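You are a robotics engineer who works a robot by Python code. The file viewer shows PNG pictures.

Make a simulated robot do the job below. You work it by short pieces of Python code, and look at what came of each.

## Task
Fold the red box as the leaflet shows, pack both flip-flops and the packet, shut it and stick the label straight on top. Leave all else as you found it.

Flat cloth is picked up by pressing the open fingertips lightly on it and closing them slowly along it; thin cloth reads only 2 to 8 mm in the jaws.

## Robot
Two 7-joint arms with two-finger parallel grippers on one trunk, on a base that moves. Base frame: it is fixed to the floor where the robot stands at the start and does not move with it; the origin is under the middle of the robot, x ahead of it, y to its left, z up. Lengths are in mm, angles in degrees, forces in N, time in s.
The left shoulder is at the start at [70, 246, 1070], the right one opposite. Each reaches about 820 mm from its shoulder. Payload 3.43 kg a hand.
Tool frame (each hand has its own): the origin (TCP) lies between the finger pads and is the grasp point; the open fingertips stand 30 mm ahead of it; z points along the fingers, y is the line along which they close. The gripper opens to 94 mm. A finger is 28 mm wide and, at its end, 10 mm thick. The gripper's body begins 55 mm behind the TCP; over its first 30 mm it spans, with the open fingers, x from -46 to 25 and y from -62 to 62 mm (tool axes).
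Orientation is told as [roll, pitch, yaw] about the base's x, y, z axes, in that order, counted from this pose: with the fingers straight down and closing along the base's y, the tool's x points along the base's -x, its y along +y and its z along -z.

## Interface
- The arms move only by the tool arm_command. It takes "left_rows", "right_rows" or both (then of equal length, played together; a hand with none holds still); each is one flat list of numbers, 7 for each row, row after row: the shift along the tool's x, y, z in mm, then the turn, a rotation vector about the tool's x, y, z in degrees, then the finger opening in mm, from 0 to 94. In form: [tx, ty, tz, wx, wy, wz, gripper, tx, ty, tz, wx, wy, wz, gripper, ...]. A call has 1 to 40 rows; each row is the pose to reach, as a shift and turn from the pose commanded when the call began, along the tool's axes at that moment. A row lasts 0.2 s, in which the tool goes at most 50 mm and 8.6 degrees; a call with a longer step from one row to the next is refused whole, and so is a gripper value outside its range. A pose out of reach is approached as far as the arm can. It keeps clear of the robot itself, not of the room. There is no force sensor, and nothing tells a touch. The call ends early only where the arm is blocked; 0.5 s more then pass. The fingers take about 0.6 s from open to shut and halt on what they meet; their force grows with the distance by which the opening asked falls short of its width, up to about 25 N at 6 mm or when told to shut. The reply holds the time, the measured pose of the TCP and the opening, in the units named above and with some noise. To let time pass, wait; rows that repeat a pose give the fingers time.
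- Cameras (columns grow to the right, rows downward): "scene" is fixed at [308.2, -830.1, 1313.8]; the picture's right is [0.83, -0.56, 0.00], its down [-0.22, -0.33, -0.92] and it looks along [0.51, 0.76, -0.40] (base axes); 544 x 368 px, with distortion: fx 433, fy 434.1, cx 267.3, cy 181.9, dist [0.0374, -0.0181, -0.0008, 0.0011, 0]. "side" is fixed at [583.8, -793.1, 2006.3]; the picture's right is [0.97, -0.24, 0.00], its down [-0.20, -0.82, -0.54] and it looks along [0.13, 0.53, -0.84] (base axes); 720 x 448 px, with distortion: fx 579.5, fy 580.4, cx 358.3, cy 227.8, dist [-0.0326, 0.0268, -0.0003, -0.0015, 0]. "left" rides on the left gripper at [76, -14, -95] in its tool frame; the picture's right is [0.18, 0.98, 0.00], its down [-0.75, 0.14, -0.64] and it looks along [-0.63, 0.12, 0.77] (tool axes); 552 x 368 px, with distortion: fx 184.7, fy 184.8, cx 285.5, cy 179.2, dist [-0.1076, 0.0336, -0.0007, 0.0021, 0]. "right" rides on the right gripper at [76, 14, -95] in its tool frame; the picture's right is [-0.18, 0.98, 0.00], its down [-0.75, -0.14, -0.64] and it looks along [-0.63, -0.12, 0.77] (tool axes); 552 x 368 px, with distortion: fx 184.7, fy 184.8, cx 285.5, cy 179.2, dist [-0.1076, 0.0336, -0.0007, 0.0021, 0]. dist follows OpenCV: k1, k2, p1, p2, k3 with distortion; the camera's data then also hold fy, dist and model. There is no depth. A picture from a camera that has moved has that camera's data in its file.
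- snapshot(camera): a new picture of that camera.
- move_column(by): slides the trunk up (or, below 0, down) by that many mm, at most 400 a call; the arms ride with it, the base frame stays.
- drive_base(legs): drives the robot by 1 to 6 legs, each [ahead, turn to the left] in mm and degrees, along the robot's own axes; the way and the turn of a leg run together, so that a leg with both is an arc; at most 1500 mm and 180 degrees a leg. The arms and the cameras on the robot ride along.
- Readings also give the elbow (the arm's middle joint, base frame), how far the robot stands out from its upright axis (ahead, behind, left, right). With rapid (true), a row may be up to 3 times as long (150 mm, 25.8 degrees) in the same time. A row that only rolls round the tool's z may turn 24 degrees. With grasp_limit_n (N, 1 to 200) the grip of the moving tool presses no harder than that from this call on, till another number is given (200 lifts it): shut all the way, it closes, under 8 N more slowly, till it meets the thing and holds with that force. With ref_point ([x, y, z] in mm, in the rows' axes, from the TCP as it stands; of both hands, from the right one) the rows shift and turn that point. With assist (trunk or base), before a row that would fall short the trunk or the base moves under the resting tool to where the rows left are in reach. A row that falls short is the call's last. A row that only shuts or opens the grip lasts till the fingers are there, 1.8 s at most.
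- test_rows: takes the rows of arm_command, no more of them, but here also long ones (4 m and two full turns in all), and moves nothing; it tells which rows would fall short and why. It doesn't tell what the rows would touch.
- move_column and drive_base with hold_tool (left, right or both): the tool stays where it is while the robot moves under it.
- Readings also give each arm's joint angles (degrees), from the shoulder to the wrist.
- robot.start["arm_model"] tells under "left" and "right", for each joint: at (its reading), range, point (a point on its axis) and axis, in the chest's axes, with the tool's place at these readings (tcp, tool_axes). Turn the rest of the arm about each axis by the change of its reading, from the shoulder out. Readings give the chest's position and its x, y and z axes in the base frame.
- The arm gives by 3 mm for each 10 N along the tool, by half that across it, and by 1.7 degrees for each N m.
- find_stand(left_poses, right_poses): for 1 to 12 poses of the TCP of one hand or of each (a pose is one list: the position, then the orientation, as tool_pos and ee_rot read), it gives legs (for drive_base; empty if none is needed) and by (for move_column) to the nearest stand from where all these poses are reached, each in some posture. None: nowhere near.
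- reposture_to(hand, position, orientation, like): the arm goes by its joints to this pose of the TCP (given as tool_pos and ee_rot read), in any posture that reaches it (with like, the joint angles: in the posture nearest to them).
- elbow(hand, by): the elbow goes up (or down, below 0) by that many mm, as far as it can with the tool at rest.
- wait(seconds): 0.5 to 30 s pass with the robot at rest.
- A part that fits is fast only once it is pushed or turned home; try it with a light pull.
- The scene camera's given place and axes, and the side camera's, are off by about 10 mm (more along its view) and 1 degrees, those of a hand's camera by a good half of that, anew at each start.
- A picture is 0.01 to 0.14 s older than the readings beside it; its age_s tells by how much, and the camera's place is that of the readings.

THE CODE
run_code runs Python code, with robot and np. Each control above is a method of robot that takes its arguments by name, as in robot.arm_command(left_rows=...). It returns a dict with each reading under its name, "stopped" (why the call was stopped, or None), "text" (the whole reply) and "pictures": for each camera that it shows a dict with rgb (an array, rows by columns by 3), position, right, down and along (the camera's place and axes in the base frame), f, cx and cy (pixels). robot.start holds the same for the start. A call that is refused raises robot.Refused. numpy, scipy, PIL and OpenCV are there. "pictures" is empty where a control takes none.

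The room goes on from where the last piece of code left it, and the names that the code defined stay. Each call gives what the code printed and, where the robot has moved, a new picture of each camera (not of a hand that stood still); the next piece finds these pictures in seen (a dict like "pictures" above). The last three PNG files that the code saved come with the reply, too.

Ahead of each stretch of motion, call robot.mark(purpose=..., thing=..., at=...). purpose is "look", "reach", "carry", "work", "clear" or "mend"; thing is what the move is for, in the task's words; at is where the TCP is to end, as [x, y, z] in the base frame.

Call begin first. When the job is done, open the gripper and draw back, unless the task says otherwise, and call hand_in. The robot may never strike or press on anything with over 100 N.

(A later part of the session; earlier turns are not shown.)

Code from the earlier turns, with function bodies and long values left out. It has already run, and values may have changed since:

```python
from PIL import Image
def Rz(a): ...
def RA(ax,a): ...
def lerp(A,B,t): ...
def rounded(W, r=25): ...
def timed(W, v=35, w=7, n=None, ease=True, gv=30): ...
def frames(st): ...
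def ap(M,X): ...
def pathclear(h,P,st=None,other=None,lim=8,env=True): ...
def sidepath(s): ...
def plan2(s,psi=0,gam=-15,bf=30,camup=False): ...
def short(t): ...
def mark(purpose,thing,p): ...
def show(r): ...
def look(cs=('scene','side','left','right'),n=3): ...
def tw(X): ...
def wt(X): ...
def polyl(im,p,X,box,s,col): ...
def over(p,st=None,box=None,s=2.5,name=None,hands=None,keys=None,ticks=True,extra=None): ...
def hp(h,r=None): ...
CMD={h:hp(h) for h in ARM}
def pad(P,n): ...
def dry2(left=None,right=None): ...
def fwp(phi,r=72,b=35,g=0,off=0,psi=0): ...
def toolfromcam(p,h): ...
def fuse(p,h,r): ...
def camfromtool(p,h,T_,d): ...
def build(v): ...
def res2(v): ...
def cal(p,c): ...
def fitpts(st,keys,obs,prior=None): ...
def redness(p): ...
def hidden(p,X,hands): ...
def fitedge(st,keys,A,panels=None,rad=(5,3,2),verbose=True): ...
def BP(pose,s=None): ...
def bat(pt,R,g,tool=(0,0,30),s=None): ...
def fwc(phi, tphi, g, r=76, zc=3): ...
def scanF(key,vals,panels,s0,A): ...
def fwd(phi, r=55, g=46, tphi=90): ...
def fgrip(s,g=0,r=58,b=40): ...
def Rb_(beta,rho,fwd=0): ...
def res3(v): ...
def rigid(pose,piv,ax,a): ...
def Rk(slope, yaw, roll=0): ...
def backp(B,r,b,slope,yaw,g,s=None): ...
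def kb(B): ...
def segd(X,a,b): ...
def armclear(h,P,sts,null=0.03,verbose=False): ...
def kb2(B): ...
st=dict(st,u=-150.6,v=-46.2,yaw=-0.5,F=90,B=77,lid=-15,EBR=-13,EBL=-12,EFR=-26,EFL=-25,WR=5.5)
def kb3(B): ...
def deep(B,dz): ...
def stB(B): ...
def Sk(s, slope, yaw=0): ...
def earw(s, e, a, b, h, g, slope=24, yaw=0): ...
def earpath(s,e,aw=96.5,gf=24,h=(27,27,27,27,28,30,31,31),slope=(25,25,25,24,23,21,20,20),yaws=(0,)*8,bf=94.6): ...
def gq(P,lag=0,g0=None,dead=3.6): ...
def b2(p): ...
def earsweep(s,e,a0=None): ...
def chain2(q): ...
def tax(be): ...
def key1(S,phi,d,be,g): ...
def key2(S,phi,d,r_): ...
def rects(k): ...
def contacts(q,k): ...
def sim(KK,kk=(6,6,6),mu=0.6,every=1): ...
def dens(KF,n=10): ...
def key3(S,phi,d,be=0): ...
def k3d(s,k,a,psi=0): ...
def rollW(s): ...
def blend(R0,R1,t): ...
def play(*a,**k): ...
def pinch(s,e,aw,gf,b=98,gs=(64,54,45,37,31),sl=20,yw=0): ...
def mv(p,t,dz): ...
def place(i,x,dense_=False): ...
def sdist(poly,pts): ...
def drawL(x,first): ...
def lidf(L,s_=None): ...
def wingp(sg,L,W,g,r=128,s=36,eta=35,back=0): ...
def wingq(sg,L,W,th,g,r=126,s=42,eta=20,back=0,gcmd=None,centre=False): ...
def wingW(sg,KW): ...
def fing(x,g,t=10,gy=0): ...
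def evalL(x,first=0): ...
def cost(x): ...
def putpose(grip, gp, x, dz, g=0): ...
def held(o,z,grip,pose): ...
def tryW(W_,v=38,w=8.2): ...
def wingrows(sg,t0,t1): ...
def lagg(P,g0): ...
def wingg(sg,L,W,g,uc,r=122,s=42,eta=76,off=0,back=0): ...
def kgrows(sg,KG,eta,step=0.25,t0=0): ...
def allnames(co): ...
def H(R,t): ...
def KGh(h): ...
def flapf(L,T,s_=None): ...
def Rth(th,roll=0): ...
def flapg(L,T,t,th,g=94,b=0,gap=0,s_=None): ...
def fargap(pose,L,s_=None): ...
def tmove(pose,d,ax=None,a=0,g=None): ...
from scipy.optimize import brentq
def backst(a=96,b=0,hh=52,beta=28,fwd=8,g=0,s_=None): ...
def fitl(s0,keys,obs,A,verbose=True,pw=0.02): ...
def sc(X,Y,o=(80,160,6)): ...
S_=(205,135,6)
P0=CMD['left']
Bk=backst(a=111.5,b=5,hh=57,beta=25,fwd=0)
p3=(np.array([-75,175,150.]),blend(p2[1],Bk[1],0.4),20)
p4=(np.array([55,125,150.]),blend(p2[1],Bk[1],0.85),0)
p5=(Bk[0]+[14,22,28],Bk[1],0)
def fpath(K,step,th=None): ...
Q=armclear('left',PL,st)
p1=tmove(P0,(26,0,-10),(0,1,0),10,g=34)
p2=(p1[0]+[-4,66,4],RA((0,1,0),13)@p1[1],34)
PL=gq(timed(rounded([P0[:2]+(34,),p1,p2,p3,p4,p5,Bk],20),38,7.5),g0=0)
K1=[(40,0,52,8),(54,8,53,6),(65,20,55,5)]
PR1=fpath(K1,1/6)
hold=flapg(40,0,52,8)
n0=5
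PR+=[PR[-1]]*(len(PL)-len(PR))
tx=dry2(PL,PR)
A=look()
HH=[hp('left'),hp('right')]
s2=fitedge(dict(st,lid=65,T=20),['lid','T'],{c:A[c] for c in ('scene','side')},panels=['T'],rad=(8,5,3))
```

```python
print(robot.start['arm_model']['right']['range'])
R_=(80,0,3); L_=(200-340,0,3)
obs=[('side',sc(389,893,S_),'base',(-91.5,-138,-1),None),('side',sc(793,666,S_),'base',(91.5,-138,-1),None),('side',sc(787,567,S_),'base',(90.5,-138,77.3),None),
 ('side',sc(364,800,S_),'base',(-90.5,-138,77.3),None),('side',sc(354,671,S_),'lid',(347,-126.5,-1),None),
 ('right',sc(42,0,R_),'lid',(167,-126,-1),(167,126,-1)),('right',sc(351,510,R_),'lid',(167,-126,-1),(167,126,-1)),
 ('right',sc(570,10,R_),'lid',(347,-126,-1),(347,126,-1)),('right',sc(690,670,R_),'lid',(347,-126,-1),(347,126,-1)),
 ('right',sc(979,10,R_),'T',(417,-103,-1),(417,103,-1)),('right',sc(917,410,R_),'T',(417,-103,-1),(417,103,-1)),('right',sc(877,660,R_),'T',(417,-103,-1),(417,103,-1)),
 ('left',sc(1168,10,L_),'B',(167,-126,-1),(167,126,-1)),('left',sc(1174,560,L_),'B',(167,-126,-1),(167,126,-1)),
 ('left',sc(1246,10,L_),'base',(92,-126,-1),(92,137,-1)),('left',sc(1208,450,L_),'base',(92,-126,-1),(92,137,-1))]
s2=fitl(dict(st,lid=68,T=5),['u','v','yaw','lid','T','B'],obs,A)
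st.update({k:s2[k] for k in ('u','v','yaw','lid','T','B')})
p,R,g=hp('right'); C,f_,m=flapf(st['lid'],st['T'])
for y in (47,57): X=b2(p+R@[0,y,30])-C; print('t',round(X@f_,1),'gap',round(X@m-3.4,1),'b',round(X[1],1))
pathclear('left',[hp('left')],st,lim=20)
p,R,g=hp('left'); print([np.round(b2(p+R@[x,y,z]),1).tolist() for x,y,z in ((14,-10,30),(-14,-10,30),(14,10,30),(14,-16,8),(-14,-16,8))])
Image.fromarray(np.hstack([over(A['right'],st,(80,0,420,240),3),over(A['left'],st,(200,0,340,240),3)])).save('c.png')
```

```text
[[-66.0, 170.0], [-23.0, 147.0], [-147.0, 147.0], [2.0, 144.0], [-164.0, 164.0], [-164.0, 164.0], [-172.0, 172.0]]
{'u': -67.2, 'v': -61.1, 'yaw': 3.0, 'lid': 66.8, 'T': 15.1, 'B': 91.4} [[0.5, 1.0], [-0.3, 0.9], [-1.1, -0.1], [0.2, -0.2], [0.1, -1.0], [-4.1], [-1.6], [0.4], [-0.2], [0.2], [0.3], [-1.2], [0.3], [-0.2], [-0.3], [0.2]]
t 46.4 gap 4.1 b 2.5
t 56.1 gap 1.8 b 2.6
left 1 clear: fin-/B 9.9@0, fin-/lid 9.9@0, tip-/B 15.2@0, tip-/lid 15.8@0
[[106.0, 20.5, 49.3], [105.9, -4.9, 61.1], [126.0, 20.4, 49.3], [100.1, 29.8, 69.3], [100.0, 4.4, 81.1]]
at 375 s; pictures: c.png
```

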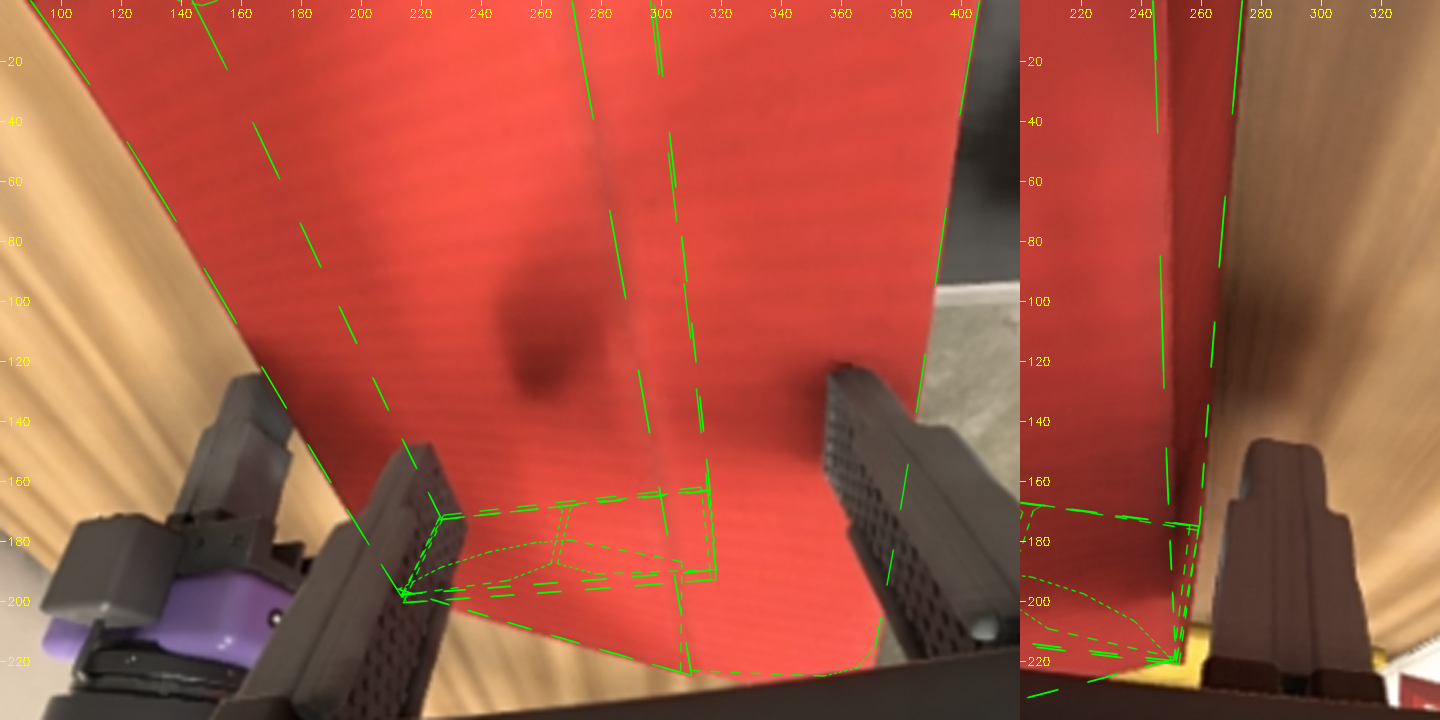

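```python
st.update(lid=67.2,T=12.5,B=91)
def tipg(L,T,zc,th,gap=0,g=94,b=2,s_=None):
    C,f_,m=flapf(L,T,s_); R=Rth(th)
    return bat(C+70*f_+[0,b,0]+R[:,1]*gap,R,g,tool=(0,g/2-2.2,30-zc),s=s_)
def tht(fn,L,c=0): return brentq(lambda th: fargap(fn(th),L)[0]-c+1e-3,-60,70)
K=[]
a1=flapg(70,12,55,-7,b=2)
th=tht(lambda t:flapg(73,6,64,t,b=2),73); a2=flapg(73,6,64,th,b=2); print(th,fargap(a2,73))
th=tht(lambda t:tipg(74,2,-2,t,5),74); a3=tipg(74,2,-2,th,5); print(th,fargap(a3,74))
th=tht(lambda t:tipg(74,2,11,t,5),74); a4=tipg(74,2,11,th,5); print(th,fargap(a4,74))
PR=timed([CMD['right'],a1,a2,a3,a4],12,5)
Bk2=(CMD['left'][0]+Rz(st['yaw'])@[-7.5,0,0],CMD['left'][1],0)
PL=timed([CMD['left'],Bk2],12,5,n=len(PR))
for p in PR: print(np.round(p[0]),np.round(b2(p[0]+p[1]@[0,47,30]),1),fargap(p,74))
print(dry2(PL,PR))
pathclear('right',PR,dict(st,lid=74,T=2),Bk2,lim=25)
Q=armclear('right',PR,st); print(np.round(Q[::2]).astype(int))
for L,T in [(74,2),(72,20),(70,40),(66,70),(63,90),(62,108)]:
    th=tht(lambda t:tipg(L,T,11,t),L); p=tipg(L,T,11,th); print(L,T,round(th,1),fargap(p,L),np.round(b2(p[0]+p[1]@[0,47,30]),1),np.round(b2(p[0]+p[1]@[0,57,30]),1))
```

```text
-12.938077897059628 [ -0.  150.2]
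-13.494242301835236 [ -0.  163.3]
-4.981202034835526 [ -0.  162.7]
[-146.  -64.  193.] [-124.1    1.8  160.7] [ 48.2 139.6]
[-148.  -63.  184.] [-128.9    1.9  155.2] [ 34.  140.4]
[-150.  -63.  174.] [-133.4    2.   150. ] [ 19.9 141.7]
[-158.  -64.  166.] [-142.5    2.   146.2] [  5.8 148.5]
[-168.  -64.  165.] [-153.7    2.   146.7] [  0.8 159.2]
[-174.  -65.  163.] [-158.5    2.   142.1] [-1.000e-01  1.629e+02]
[-176.  -65.  160.] [-159.2    2.   136.2] [-1.000e-01  1.627e+02]
[-177.  -65.  159.] [-159.4    2.   133.4] [ -0.  162.7]
every row is in reach
right 8 clear: tip+/T 5.4@6, tip-/lid 5.4@5, tip-/T 17.2@5, fin+/T 20.5@7
right forearm gap [186, 179, 170, 161, 158, 156, 153, 151] ik err 0.0
[[ 132   16   65   97  -26  -91    0]
 [ 128   14   64   91  -17  -97   -2]
 [ 126   14   64   91  -12 -100   -1]
 [ 128   16   65   98  -20  -93    1]]
74 2 -5.6 [ -0.  157.7] [-154.5    2.   133. ] [-164.5    2.   134. ]
72 20 6.0 [ -0.  157.4] [-152.5    2.   119.2] [-162.5    2.   118.2]
70 40 18.4 [ -0.  154.8] [-143.9    2.   103.7] [-153.4    2.   100.5]
66 70 31.2 [ -0.  142.5] [-119.6    2.    89.5] [-128.1    2.    84.3]
63 90 32.3 [ -0.  123.7] [-98.5   2.   86.1] [-106.9    2.    80.7]
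62 108 28.0 [-0.  97.9] [-78.2   2.   82. ] [-87.    2.   77.3]
at 375 s; pictures: scene, side
```

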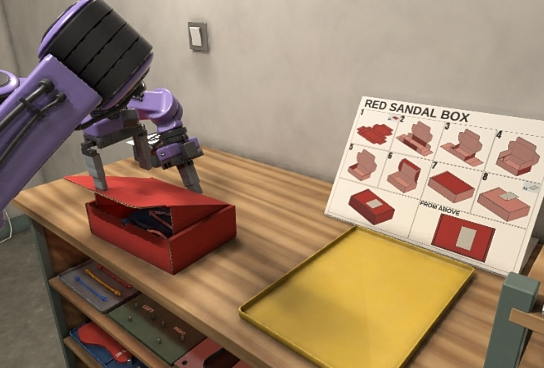

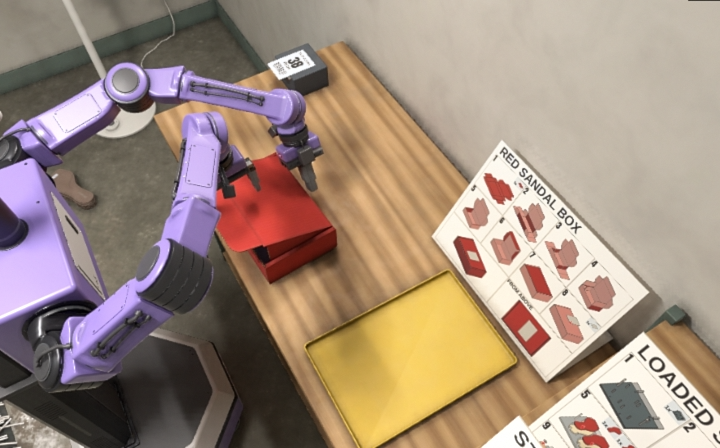

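```python
a2=flapg(73,10,67,-5,b=2)
PR=timed([CMD['right'],a2,a4],12,5,n=5)
PL=timed([CMD['left'],Bk2],12,5,n=len(PR))
for p in PR: print(np.round(b2(p[0]+p[1]@[0,47,30]),1),fargap(p,74))
mark('work','tuck flap of the red box',PR[-1][0])
r=play(left=PL,right=PR)
A=look()
HH=[hp('left'),hp('right')]
s2=dict(st,lid=74,T=2)
over(A['scene'],s2,(40,110,280,300),4,'a.png',hands=HH)
over(A['side'],None,(205,135,350,290),6,'b.png')
Image.fromarray(np.hstack([over(A['right'],s2,(80,0,420,240),3),over(A['left'],s2,(200,0,340,240),3)])).save('c.png')
```

```text
[-126.6    1.8  159.4] [ 47.  141.8]
[-137.     1.9  151. ] [ 30.  147.6]
[-147.2    2.   142.8] [ 13.1 153.6]
[-155.5    2.   136.4] [  3.9 159.7]
[-159.4    2.   133.4] [ -0.  162.7]
left [ 40.9 -38.   83.2] err [-0.1 -1.2 -1. ] [0.1 0.2 0.1] g 0.0 q [105, 13, 62, 57, -23, -74, -35]
right [-177.8  -66.4  161. ] err [-0.7 -1.5  1.8] [-0.1 -0.5 -0.2] g 94.0 q [130, 16, 64, 100, -22, -90, 1]
t 376.8 chest z 1071.4
at 377 s; pictures: scene, right, left, side, a.png, b.png, c.png
```

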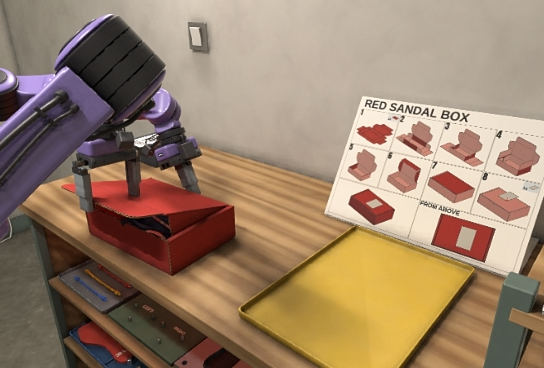

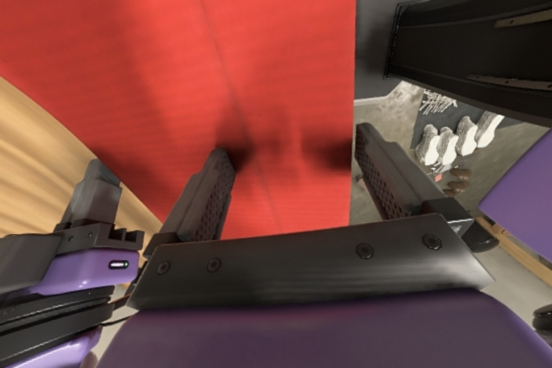

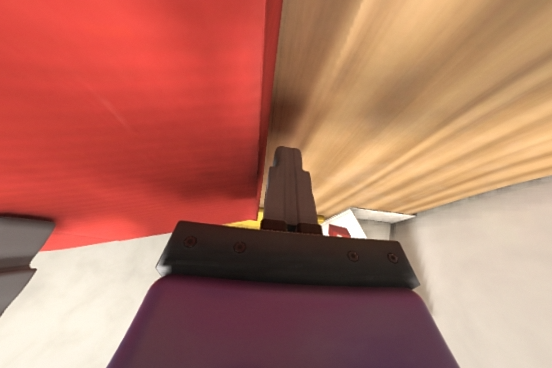

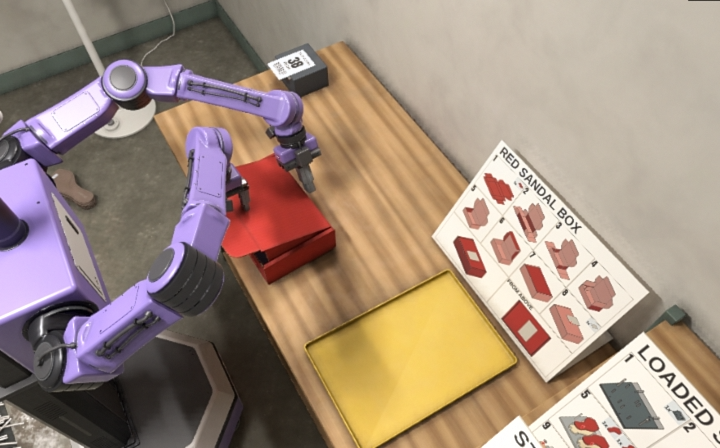

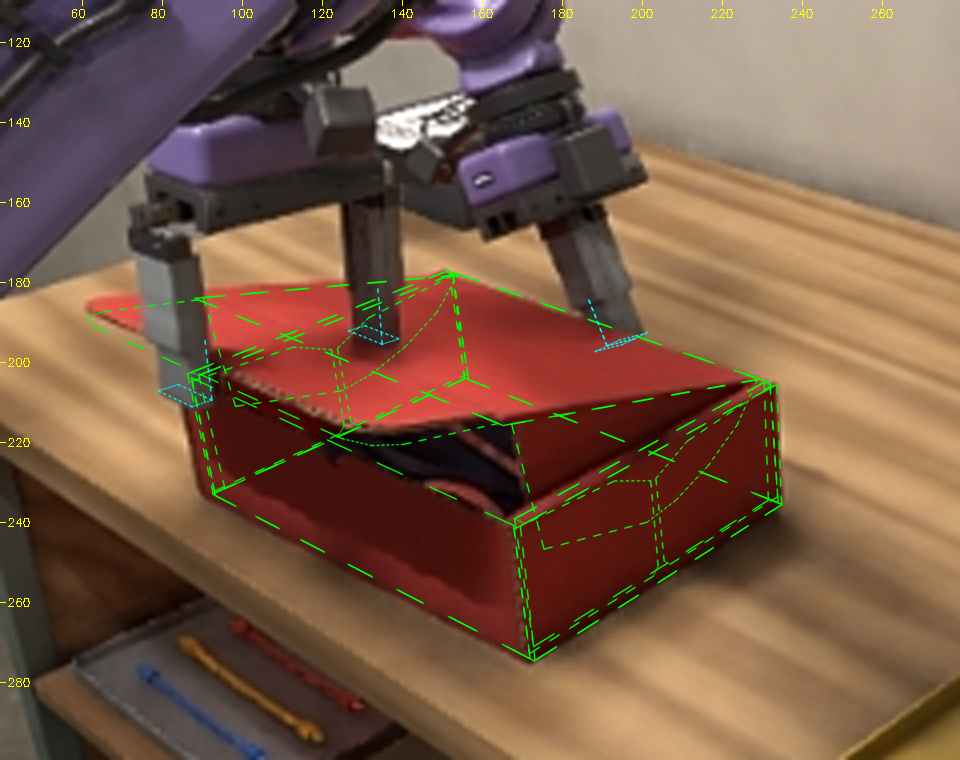

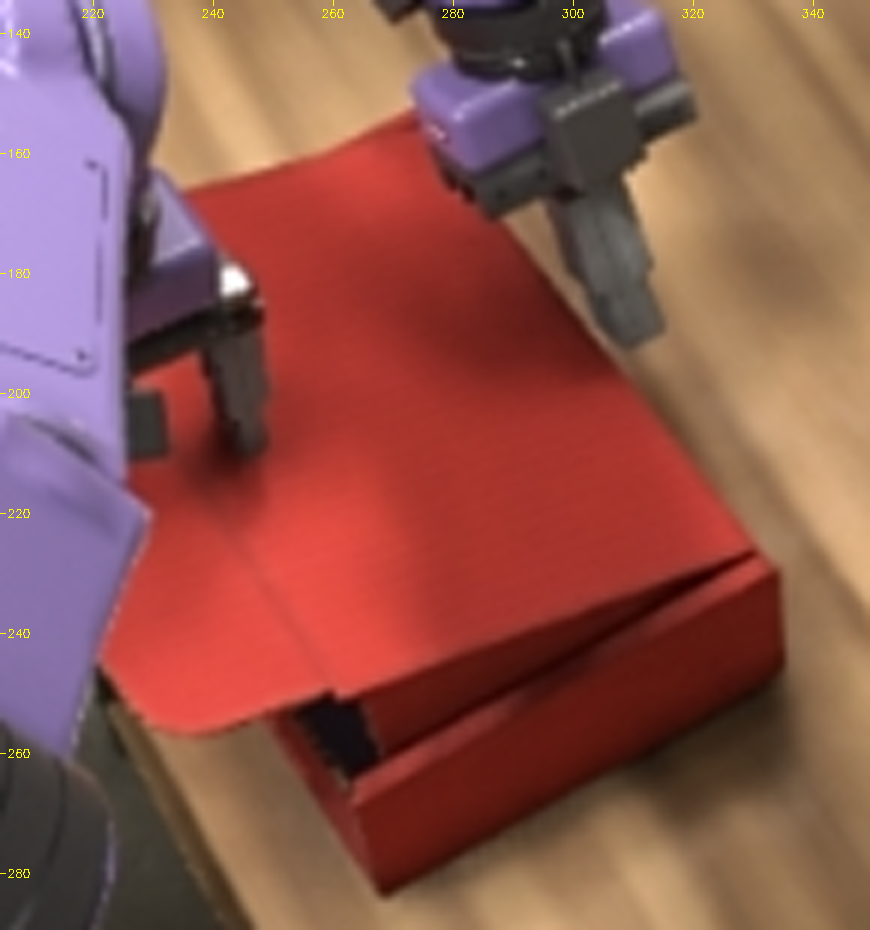

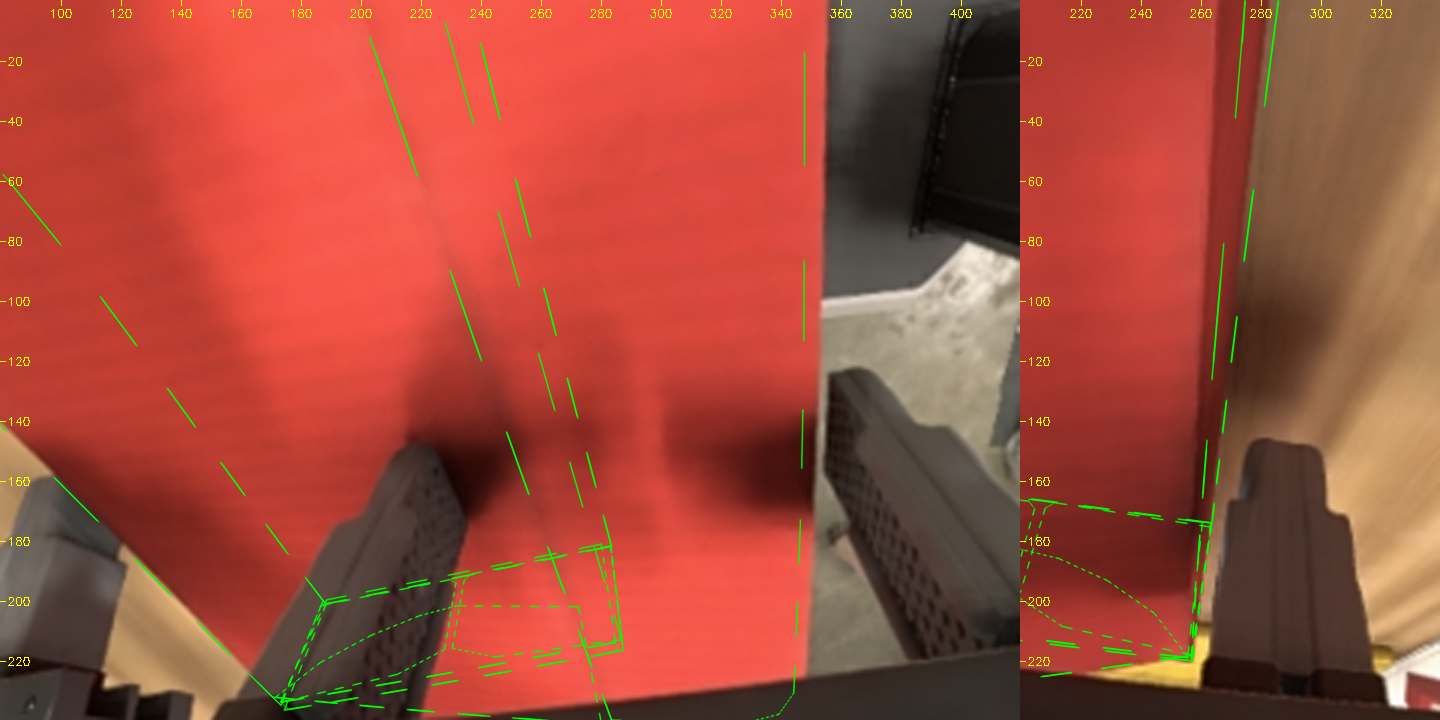

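```python
C_=(40,110,4)
obs=[('side',sc(384,896,S_),'base',(-91.5,-138,-1),None),('side',sc(785,668,S_),'base',(91.5,-138,-1),None),('side',sc(780,570,S_),'base',(90.5,-138,77.3),None),
 ('side',sc(357,804,S_),'base',(-90.5,-138,77.3),None),('side',sc(341,701,S_),'lid',(347,-126.5,-1),None),
 ('scene',sc(528,662,C_),'base',(-91.5,-138,-1),None),('scene',sc(778,507,C_),'base',(91.5,-138,-1),None),('scene',sc(206,496,C_),'base',(-92,137,-1),None),
 ('scene',sc(260,388,C_),'T',(417,-103,0),(417,103,0)),('scene',sc(125,323,C_),'T',(417,-103,0),(417,103,0)),
 ('right',sc(0,425,R_),'lid',(167,-126,-1),(167,126,-1)),('right',sc(245,675,R_),'lid',(167,-126,-1),(167,126,-1)),
 ('right',sc(363,10,R_),'lid',(347,-126,-1),(347,126,-1)),('right',sc(600,690,R_),'lid',(347,-126,-1),(347,126,-1)),
 ('right',sc(827,10,R_),'T',(417,-103,-1),(417,103,-1)),('right',sc(818,410,R_),'T',(417,-103,-1),(417,103,-1)),('right',sc(806,670,R_),'T',(417,-103,-1),(417,103,-1)),
 ('left',sc(1216,10,L_),'B',(167,-126,-1),(167,126,-1)),('left',sc(1194,520,L_),'B',(167,-126,-1),(167,126,-1)),
 ('left',sc(1268,10,L_),'base',(92,-126,-1),(92,137,-1)),('left',sc(1216,500,L_),'base',(92,-126,-1),(92,137,-1))]
s2=fitl(dict(st,lid=74,T=-3),['u','v','yaw','lid','T','B'],obs,A)
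st.update({k:s2[k] for k in ('u','v','yaw','lid','T','B')})
p,R,g=hp('right'); M=frames(st); X=(ap(M['T'],np.array([[417.,0,0]]))[0]-p)@R; print('tip in tool',np.round(X,1),'far',fargap((p,R,g),st['lid']))
pathclear('left',[hp('left')],st,lim=20)
p,R,g=hp('left'); print([np.round(b2(p+R@[x,y,z]),1).tolist() for x,y,z in ((14,-10,30),(-14,-10,30),(14,-16,8),(-14,-16,8))], lidf(74)[0])
Image.fromarray(np.hstack([over(A['right'],st,(280,80,420,240),5,hands=HH[1:]),over(A['left'],st,(220,80,340,240),5,hands=HH[:1])])).save('c.png')
```

```text
{'u': -69.6, 'v': -59.5, 'yaw': 3.3, 'lid': 72.8, 'T': -2.3, 'B': 91.3} [[0.5, 0.4], [-0.0, 0.2], [-1.0, -1.0], [0.4, -0.9], [0.0, -0.4], [0.7, 0.6], [0.3, -0.2], [-0.2, 0.5], [-0.6], [0.8], [0.8], [2.1], [-0.2], [1.3], [-0.0], [0.4], [0.3], [-0.7], [0.2], [-0.1], [0.9]]
tip in tool [-0.3 40.7 16.1] far [ -0.7 161.3]
left 1 clear: fin-/B 5.3@0, fin-/lid 5.3@0, tip-/B 10.6@0, tip-/lid 11.1@0
[[101.4, 15.3, 50.1], [101.3, -10.1, 61.9], [95.6, 24.6, 70.1], [95.4, -0.8, 81.9]] [89.29182988  0.         77.18080123]
at 377 s; pictures: c.png
```

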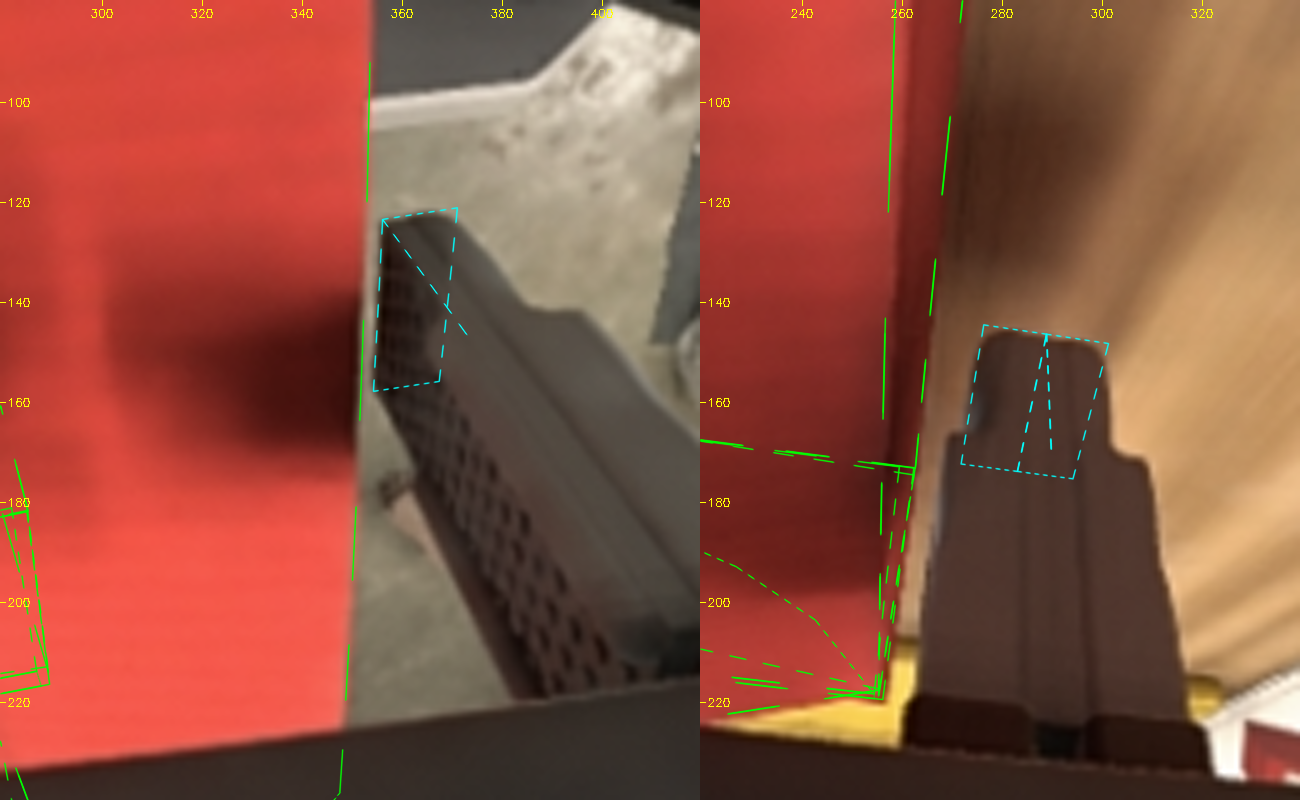

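```python
def tpose(L,T,zc,u,c,gap=0):
    s_=dict(st,u=u); fn=lambda t:tipg(L,T,zc,t,gap,s_=s_)
    th=brentq(lambda th: fargap(fn(th),L,s_)[0]-c+1e-3,-60,70); return fn(th),th
K=[(73,-2.3,11,-69.6,0,1.5),(73,6,12,-65.5,2,0),(72.5,20,12,-64.5,7,0),(70,40,12,-64.5,7,0),(66,62,11,-64.5,6,0)]
PR=[]
for t in [0,0.5,1,1.5,2,2.33,2.67,3,3.33,3.67,4]:
    k=[float(np.interp(t,range(len(K)),[x[i] for x in K])) for i in range(6)]; p,th=tpose(*k); PR.append(p)
    print(np.round(k,1),round(th,1),np.round(b2(p[0]+p[1]@[0,47,30]),1))
print(dry2(None,PR))
mark('work','tuck flap of the red box',PR[-1][0])
r=play(right=PR[:8])
A=look()
HH=[hp('left'),hp('right')]
s2=dict(st,lid=70,T=40,u=-64.5)
over(A['scene'],s2,(40,110,280,300),4,'a.png',hands=HH)
over(A['side'],s2,(205,135,350,290),6,'b.png')
Image.fromarray(np.hstack([over(A['right'],s2,(80,0,420,240),3),over(A['left'],s2,(200,0,340,240),3)])).save('c.png')
```

```text
[ 73.   -2.3  11.  -69.6   0.    1.5] -9.7 [-154.4    2.   142.7]
[ 73.    1.9  11.5 -67.6   1.    0.8] -5.7 [-152.5    1.9  136.9]
[ 73.    6.   12.  -65.5   2.    0. ] -1.7 [-150.     1.8  131.2]
[ 72.8  13.   12.  -65.    4.5   0. ] 5.0 [-149.     1.7  123.6]
[ 72.5  20.   12.  -64.5   7.    0. ] 11.7 [-147.     1.7  116.1]
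[ 71.7  26.6  12.  -64.5   7.    0. ] 15.9 [-144.6    1.7  111.6]
[ 70.8  33.4  12.  -64.5   7.    0. ] 20.1 [-141.4    1.7  107.1]
[ 70.   40.   12.  -64.5   7.    0. ] 24.2 [-137.7    1.7  103. ]
[ 68.7  47.3  11.7 -64.5   6.7   0. ] 27.5 [-132.8    1.7  100.6]
[ 67.3  54.7  11.3 -64.5   6.3   0. ] 30.7 [-127.2    1.7   98.6]
[ 66.   62.   11.  -64.5   6.    0. ] 33.2 [-121.1    1.7   96.9]
every row is in reach
left [ 40.8 -38.   82.9] err [-0.2 -1.2 -1.3] [0.1 0.2 0.1] g 0.0 q [105, 13, 62, 57, -23, -74, -35]
right [-175.5  -62.4  151.9] err [1.1 1.6 2.3] [-0.2  0.  -0.1] g 94.0 q [141, 16, 60, 120, -57, -68, 17]
t 378.9 chest z 1069.9
at 379 s; pictures: scene, right, side, a.png, b.png, c.png
```

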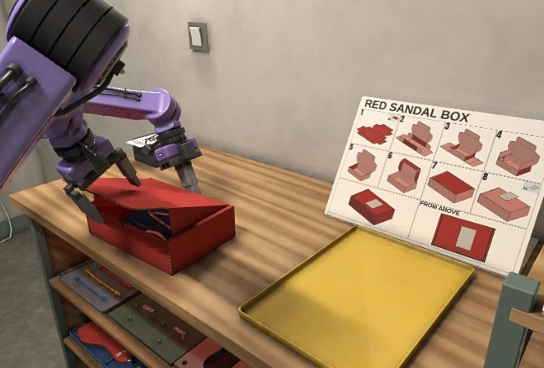

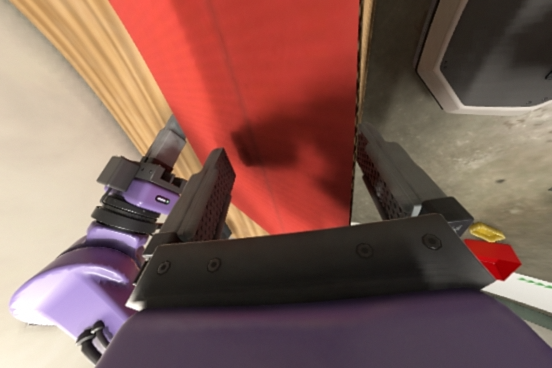

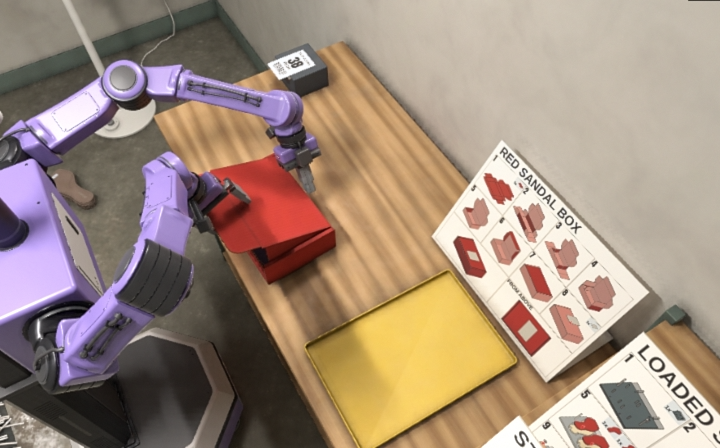

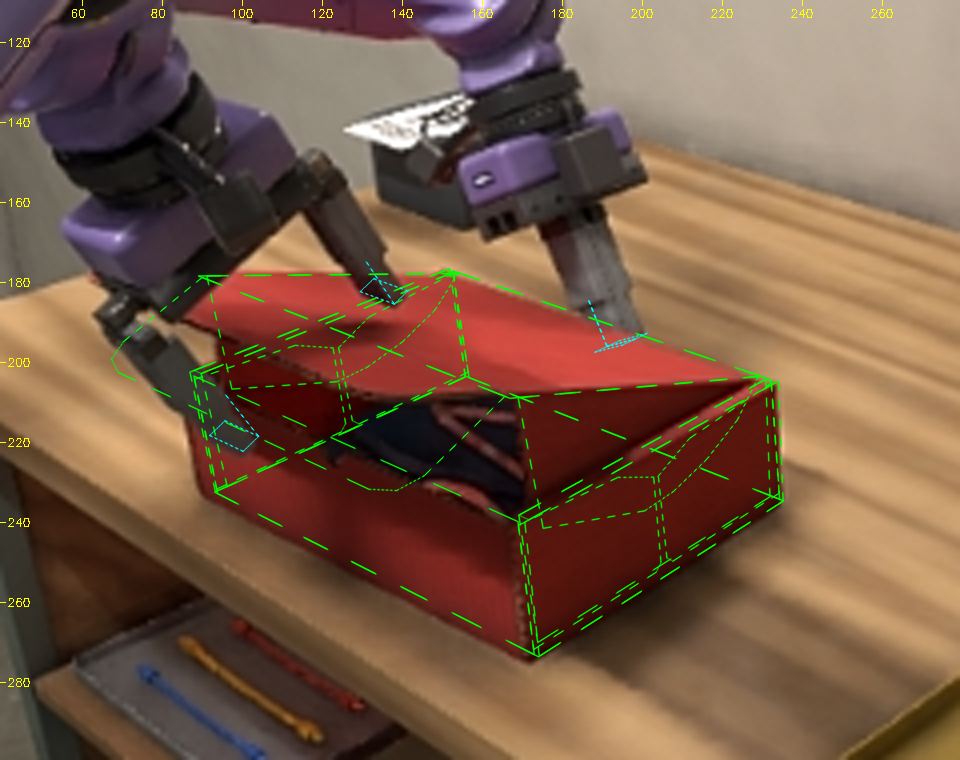

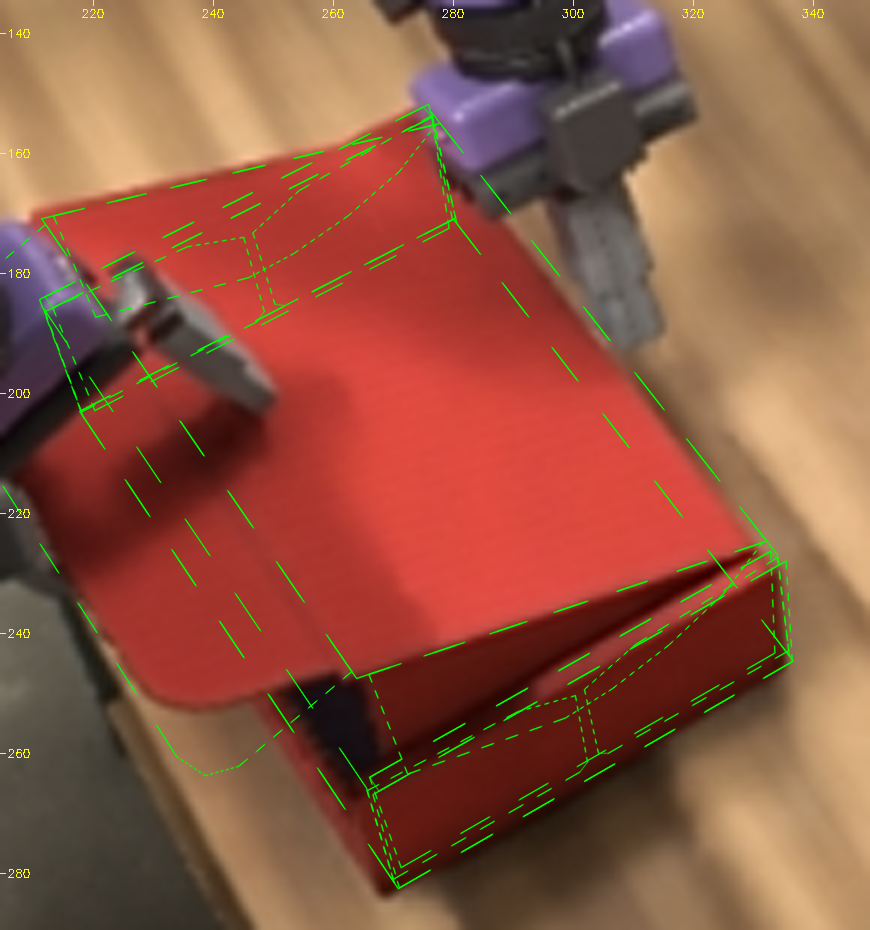

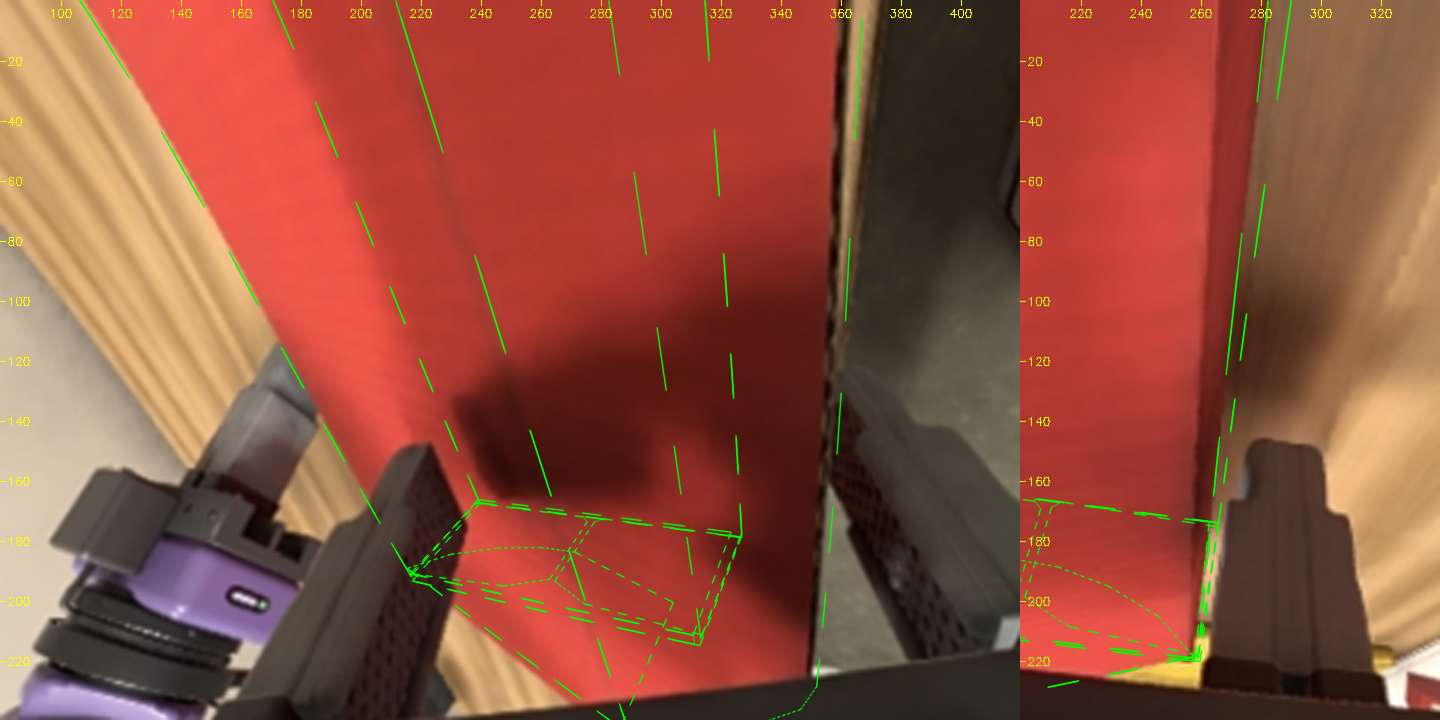

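```python
obs=[('side',sc(384,896,S_),'base',(-91.5,-138,-1),None),('side',sc(785,668,S_),'base',(91.5,-138,-1),None),('side',sc(343,682,S_),'lid',(347,-126.5,-1),None),
 ('scene',sc(528,662,C_),'base',(-91.5,-138,-1),None),('scene',sc(778,507,C_),'base',(91.5,-138,-1),None),('scene',sc(206,496,C_),'base',(-92,137,-1),None),
 ('scene',sc(260,353,C_),'T',(417,-103,0),(417,103,0)),('scene',sc(320,382,C_),'T',(417,-103,0),(417,103,0)),
 ('right',sc(82,0,R_),'lid',(167,-126,-1),(167,126,-1)),('right',sc(340,455,R_),'lid',(167,-126,-1),(167,126,-1)),
 ('right',sc(392,10,R_),'lid',(347,-126,-1),(347,126,-1)),('right',sc(520,420,R_),'lid',(347,-126,-1),(347,126,-1)),
 ('right',sc(840,10,R_),'T',(417,-103,-1),(417,103,-1)),('right',sc(826,410,R_),'T',(417,-103,-1),(417,103,-1)),('right',sc(808,670,R_),'T',(417,-103,-1),(417,103,-1)),
 ('left',sc(1216,10,L_),'B',(167,-126,-1),(167,126,-1)),('left',sc(1194,520,L_),'B',(167,-126,-1),(167,126,-1)),
 ('left',sc(1268,10,L_),'base',(92,-126,-1),(92,137,-1)),('left',sc(1216,500,L_),'base',(92,-126,-1),(92,137,-1))]
s2=fitl(dict(st,lid=70,T=-2),['u','v','yaw','lid','T','B'],obs,A)
p,R,g=hp('right'); M=frames(s2); X=(ap(M['T'],np.array([[417.,0,0]]))[0]-p)@R; print('tip in tool',np.round(X,1),'far',fargap((p,R,g),s2['lid'],s2))
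Image.fromarray(np.hstack([over(A['right'],s2,(200,80,420,260),5,hands=HH[1:])])).save('c.png')
over(A['scene'],None,(55,150,175,250),8,'a.png')
```

```text
{'u': -69.5, 'v': -58.5, 'yaw': 3.5, 'lid': 68.7, 'T': -0.9, 'B': 91.2} [[0.6, 0.0], [-0.1, -0.4], [0.6, -1.5], [0.8, 0.3], [0.1, -0.5], [-0.5, 0.4], [-1.2], [-2.2], [0.9], [1.4], [-0.3], [0.9], [0.1], [0.1], [0.8], [-0.4], [-0.2], [-0.0], [0.4]]
tip in tool [  2.8  30.7 -26.8] far [  7.7 154.9]
at 379 s; pictures: c.png, a.png
```

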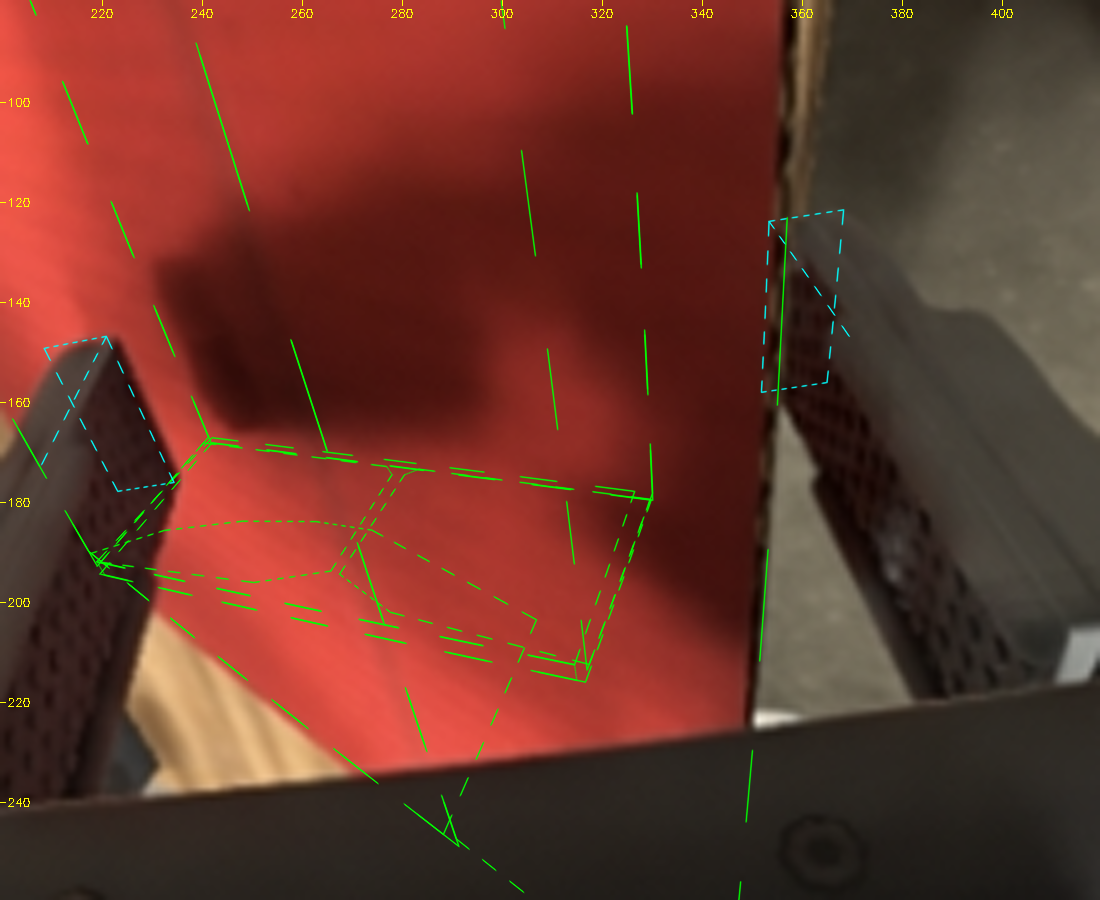

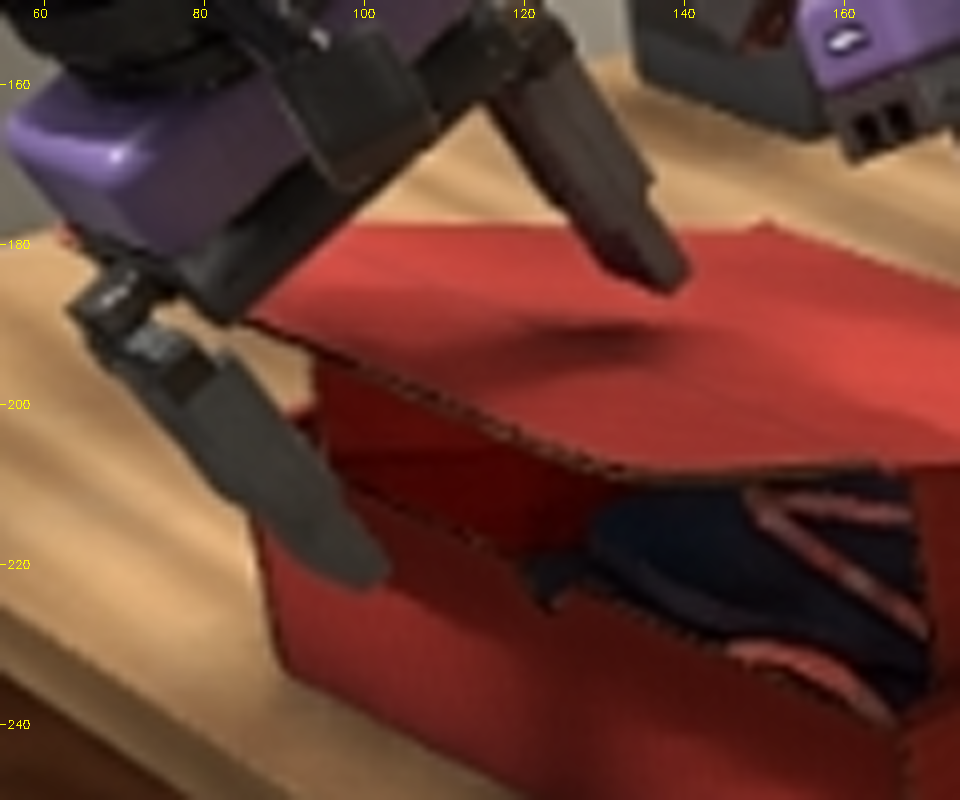

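```python
st.update({k:s2[k] for k in ('u','v','yaw','lid','T','B')}); st['v']=-59; st['yaw']=3.4
Hh=lidf(69)[0]; C,f_,m=flapf(68.7,-1); Q0=C+70*f_; rh=(Hh-Q0)/np.linalg.norm(Hh-Q0); tg=np.array([-abs(rh[2]),0,-abs(rh[0])])
def padp(Q,th,zc=12,g=94): return bat(Q+[0,2,0],Rth(th),g,tool=(0,g/2,30-zc))
def tipQ(L,T,du): C,f_,m=flapf(L,T); return C+70*f_+[du,0,0]
Wp=[padp(Q0-5*rh+14*tg,4),padp(Q0-4*rh-3*tg,-11),padp(Q0+2*rh+2*tg,-8),padp(Q0+8*rh+9*tg,-1),padp(tipQ(67.5,24,6),10),padp(tipQ(67.5,33,6),15.5)]
PR=timed([CMD['right'],Wp[0],Wp[1]],16,6.5)+[Wp[2],Wp[3],lerp(Wp[3],Wp[4],0.5),Wp[4],Wp[5]]
for p in PR:
    X=(BP((Q0,np.eye(3),0))[0]-p[0])@p[1]; print(np.round(X,1),fargap(p,68.7),fargap(p,66))
print(dry2(None,PR))
mark('mend','tuck flap of the red box',PR[-1][0])
r=play(right=PR)
A=look()
HH=[hp('left'),hp('right')]
s2=dict(st,lid=67.5,T=33,u=-63.5)
over(A['scene'],s2,(40,110,280,300),4,'a.png',hands=HH)
over(A['side'],s2,(205,135,350,290),6,'b.png')
Image.fromarray(np.hstack([over(A['right'],s2,(80,0,420,240),3),over(A['left'],s2,(200,0,340,240),3)])).save('c.png')
```

```text
[  1.5  27.8 -27.4] [  6.3 156.1] [ -1.1 156.4]
[  1.7  33.1 -15.1] [  8.8 158.7] [  1.3 159.1]
[ 1.9 35.9 -2.2] [ 11.3 162.1] [  3.7 162.6]
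[ 2.  37.5  8.9] [ 12.3 164.1] [  4.5 164.7]
[ 2.  40.9 14.5] [  9.1 161.5] [  1.5 161.9]
[ 2.  42.9 19.3] [  6.9 159.9] [ -0.7 160.2]
[ 2.  43.6 21.7] [  5.8 159.3] [ -1.7 159.6]
[ 2.  48.5 15.6] [  5.8 153.8] [ -1.5 154. ]
[ 2.  51.3  6.8] [ 10.1 149.7] [  3.1 150.2]
[ 2.  48.5 -0.4] [ 12.  150.8] [  4.9 151.3]
[ 2.  44.8 -6.9] [ 14.  152.3] [  6.8 153. ]
[  2.   40.6 -17.4] [ 12.4 151.4] [  5.2 152. ]
every row is in reach
left [ 40.6 -38.1  83.2] err [-0.5 -1.3 -1. ] [0.1 0.2 0. ] g 0.0 q [105, 13, 62, 57, -23, -74, -35]
right [-168.3  -61.6  163.8] err [0.4 1.3 0.6] [ 0.1  0.3 -0.2] g 94.0 q [138, 18, 62, 112, -44, -75, 8]
t 381.7 chest z 1069.9
at 382 s; pictures: scene, right, side, a.png, b.png, c.png
```

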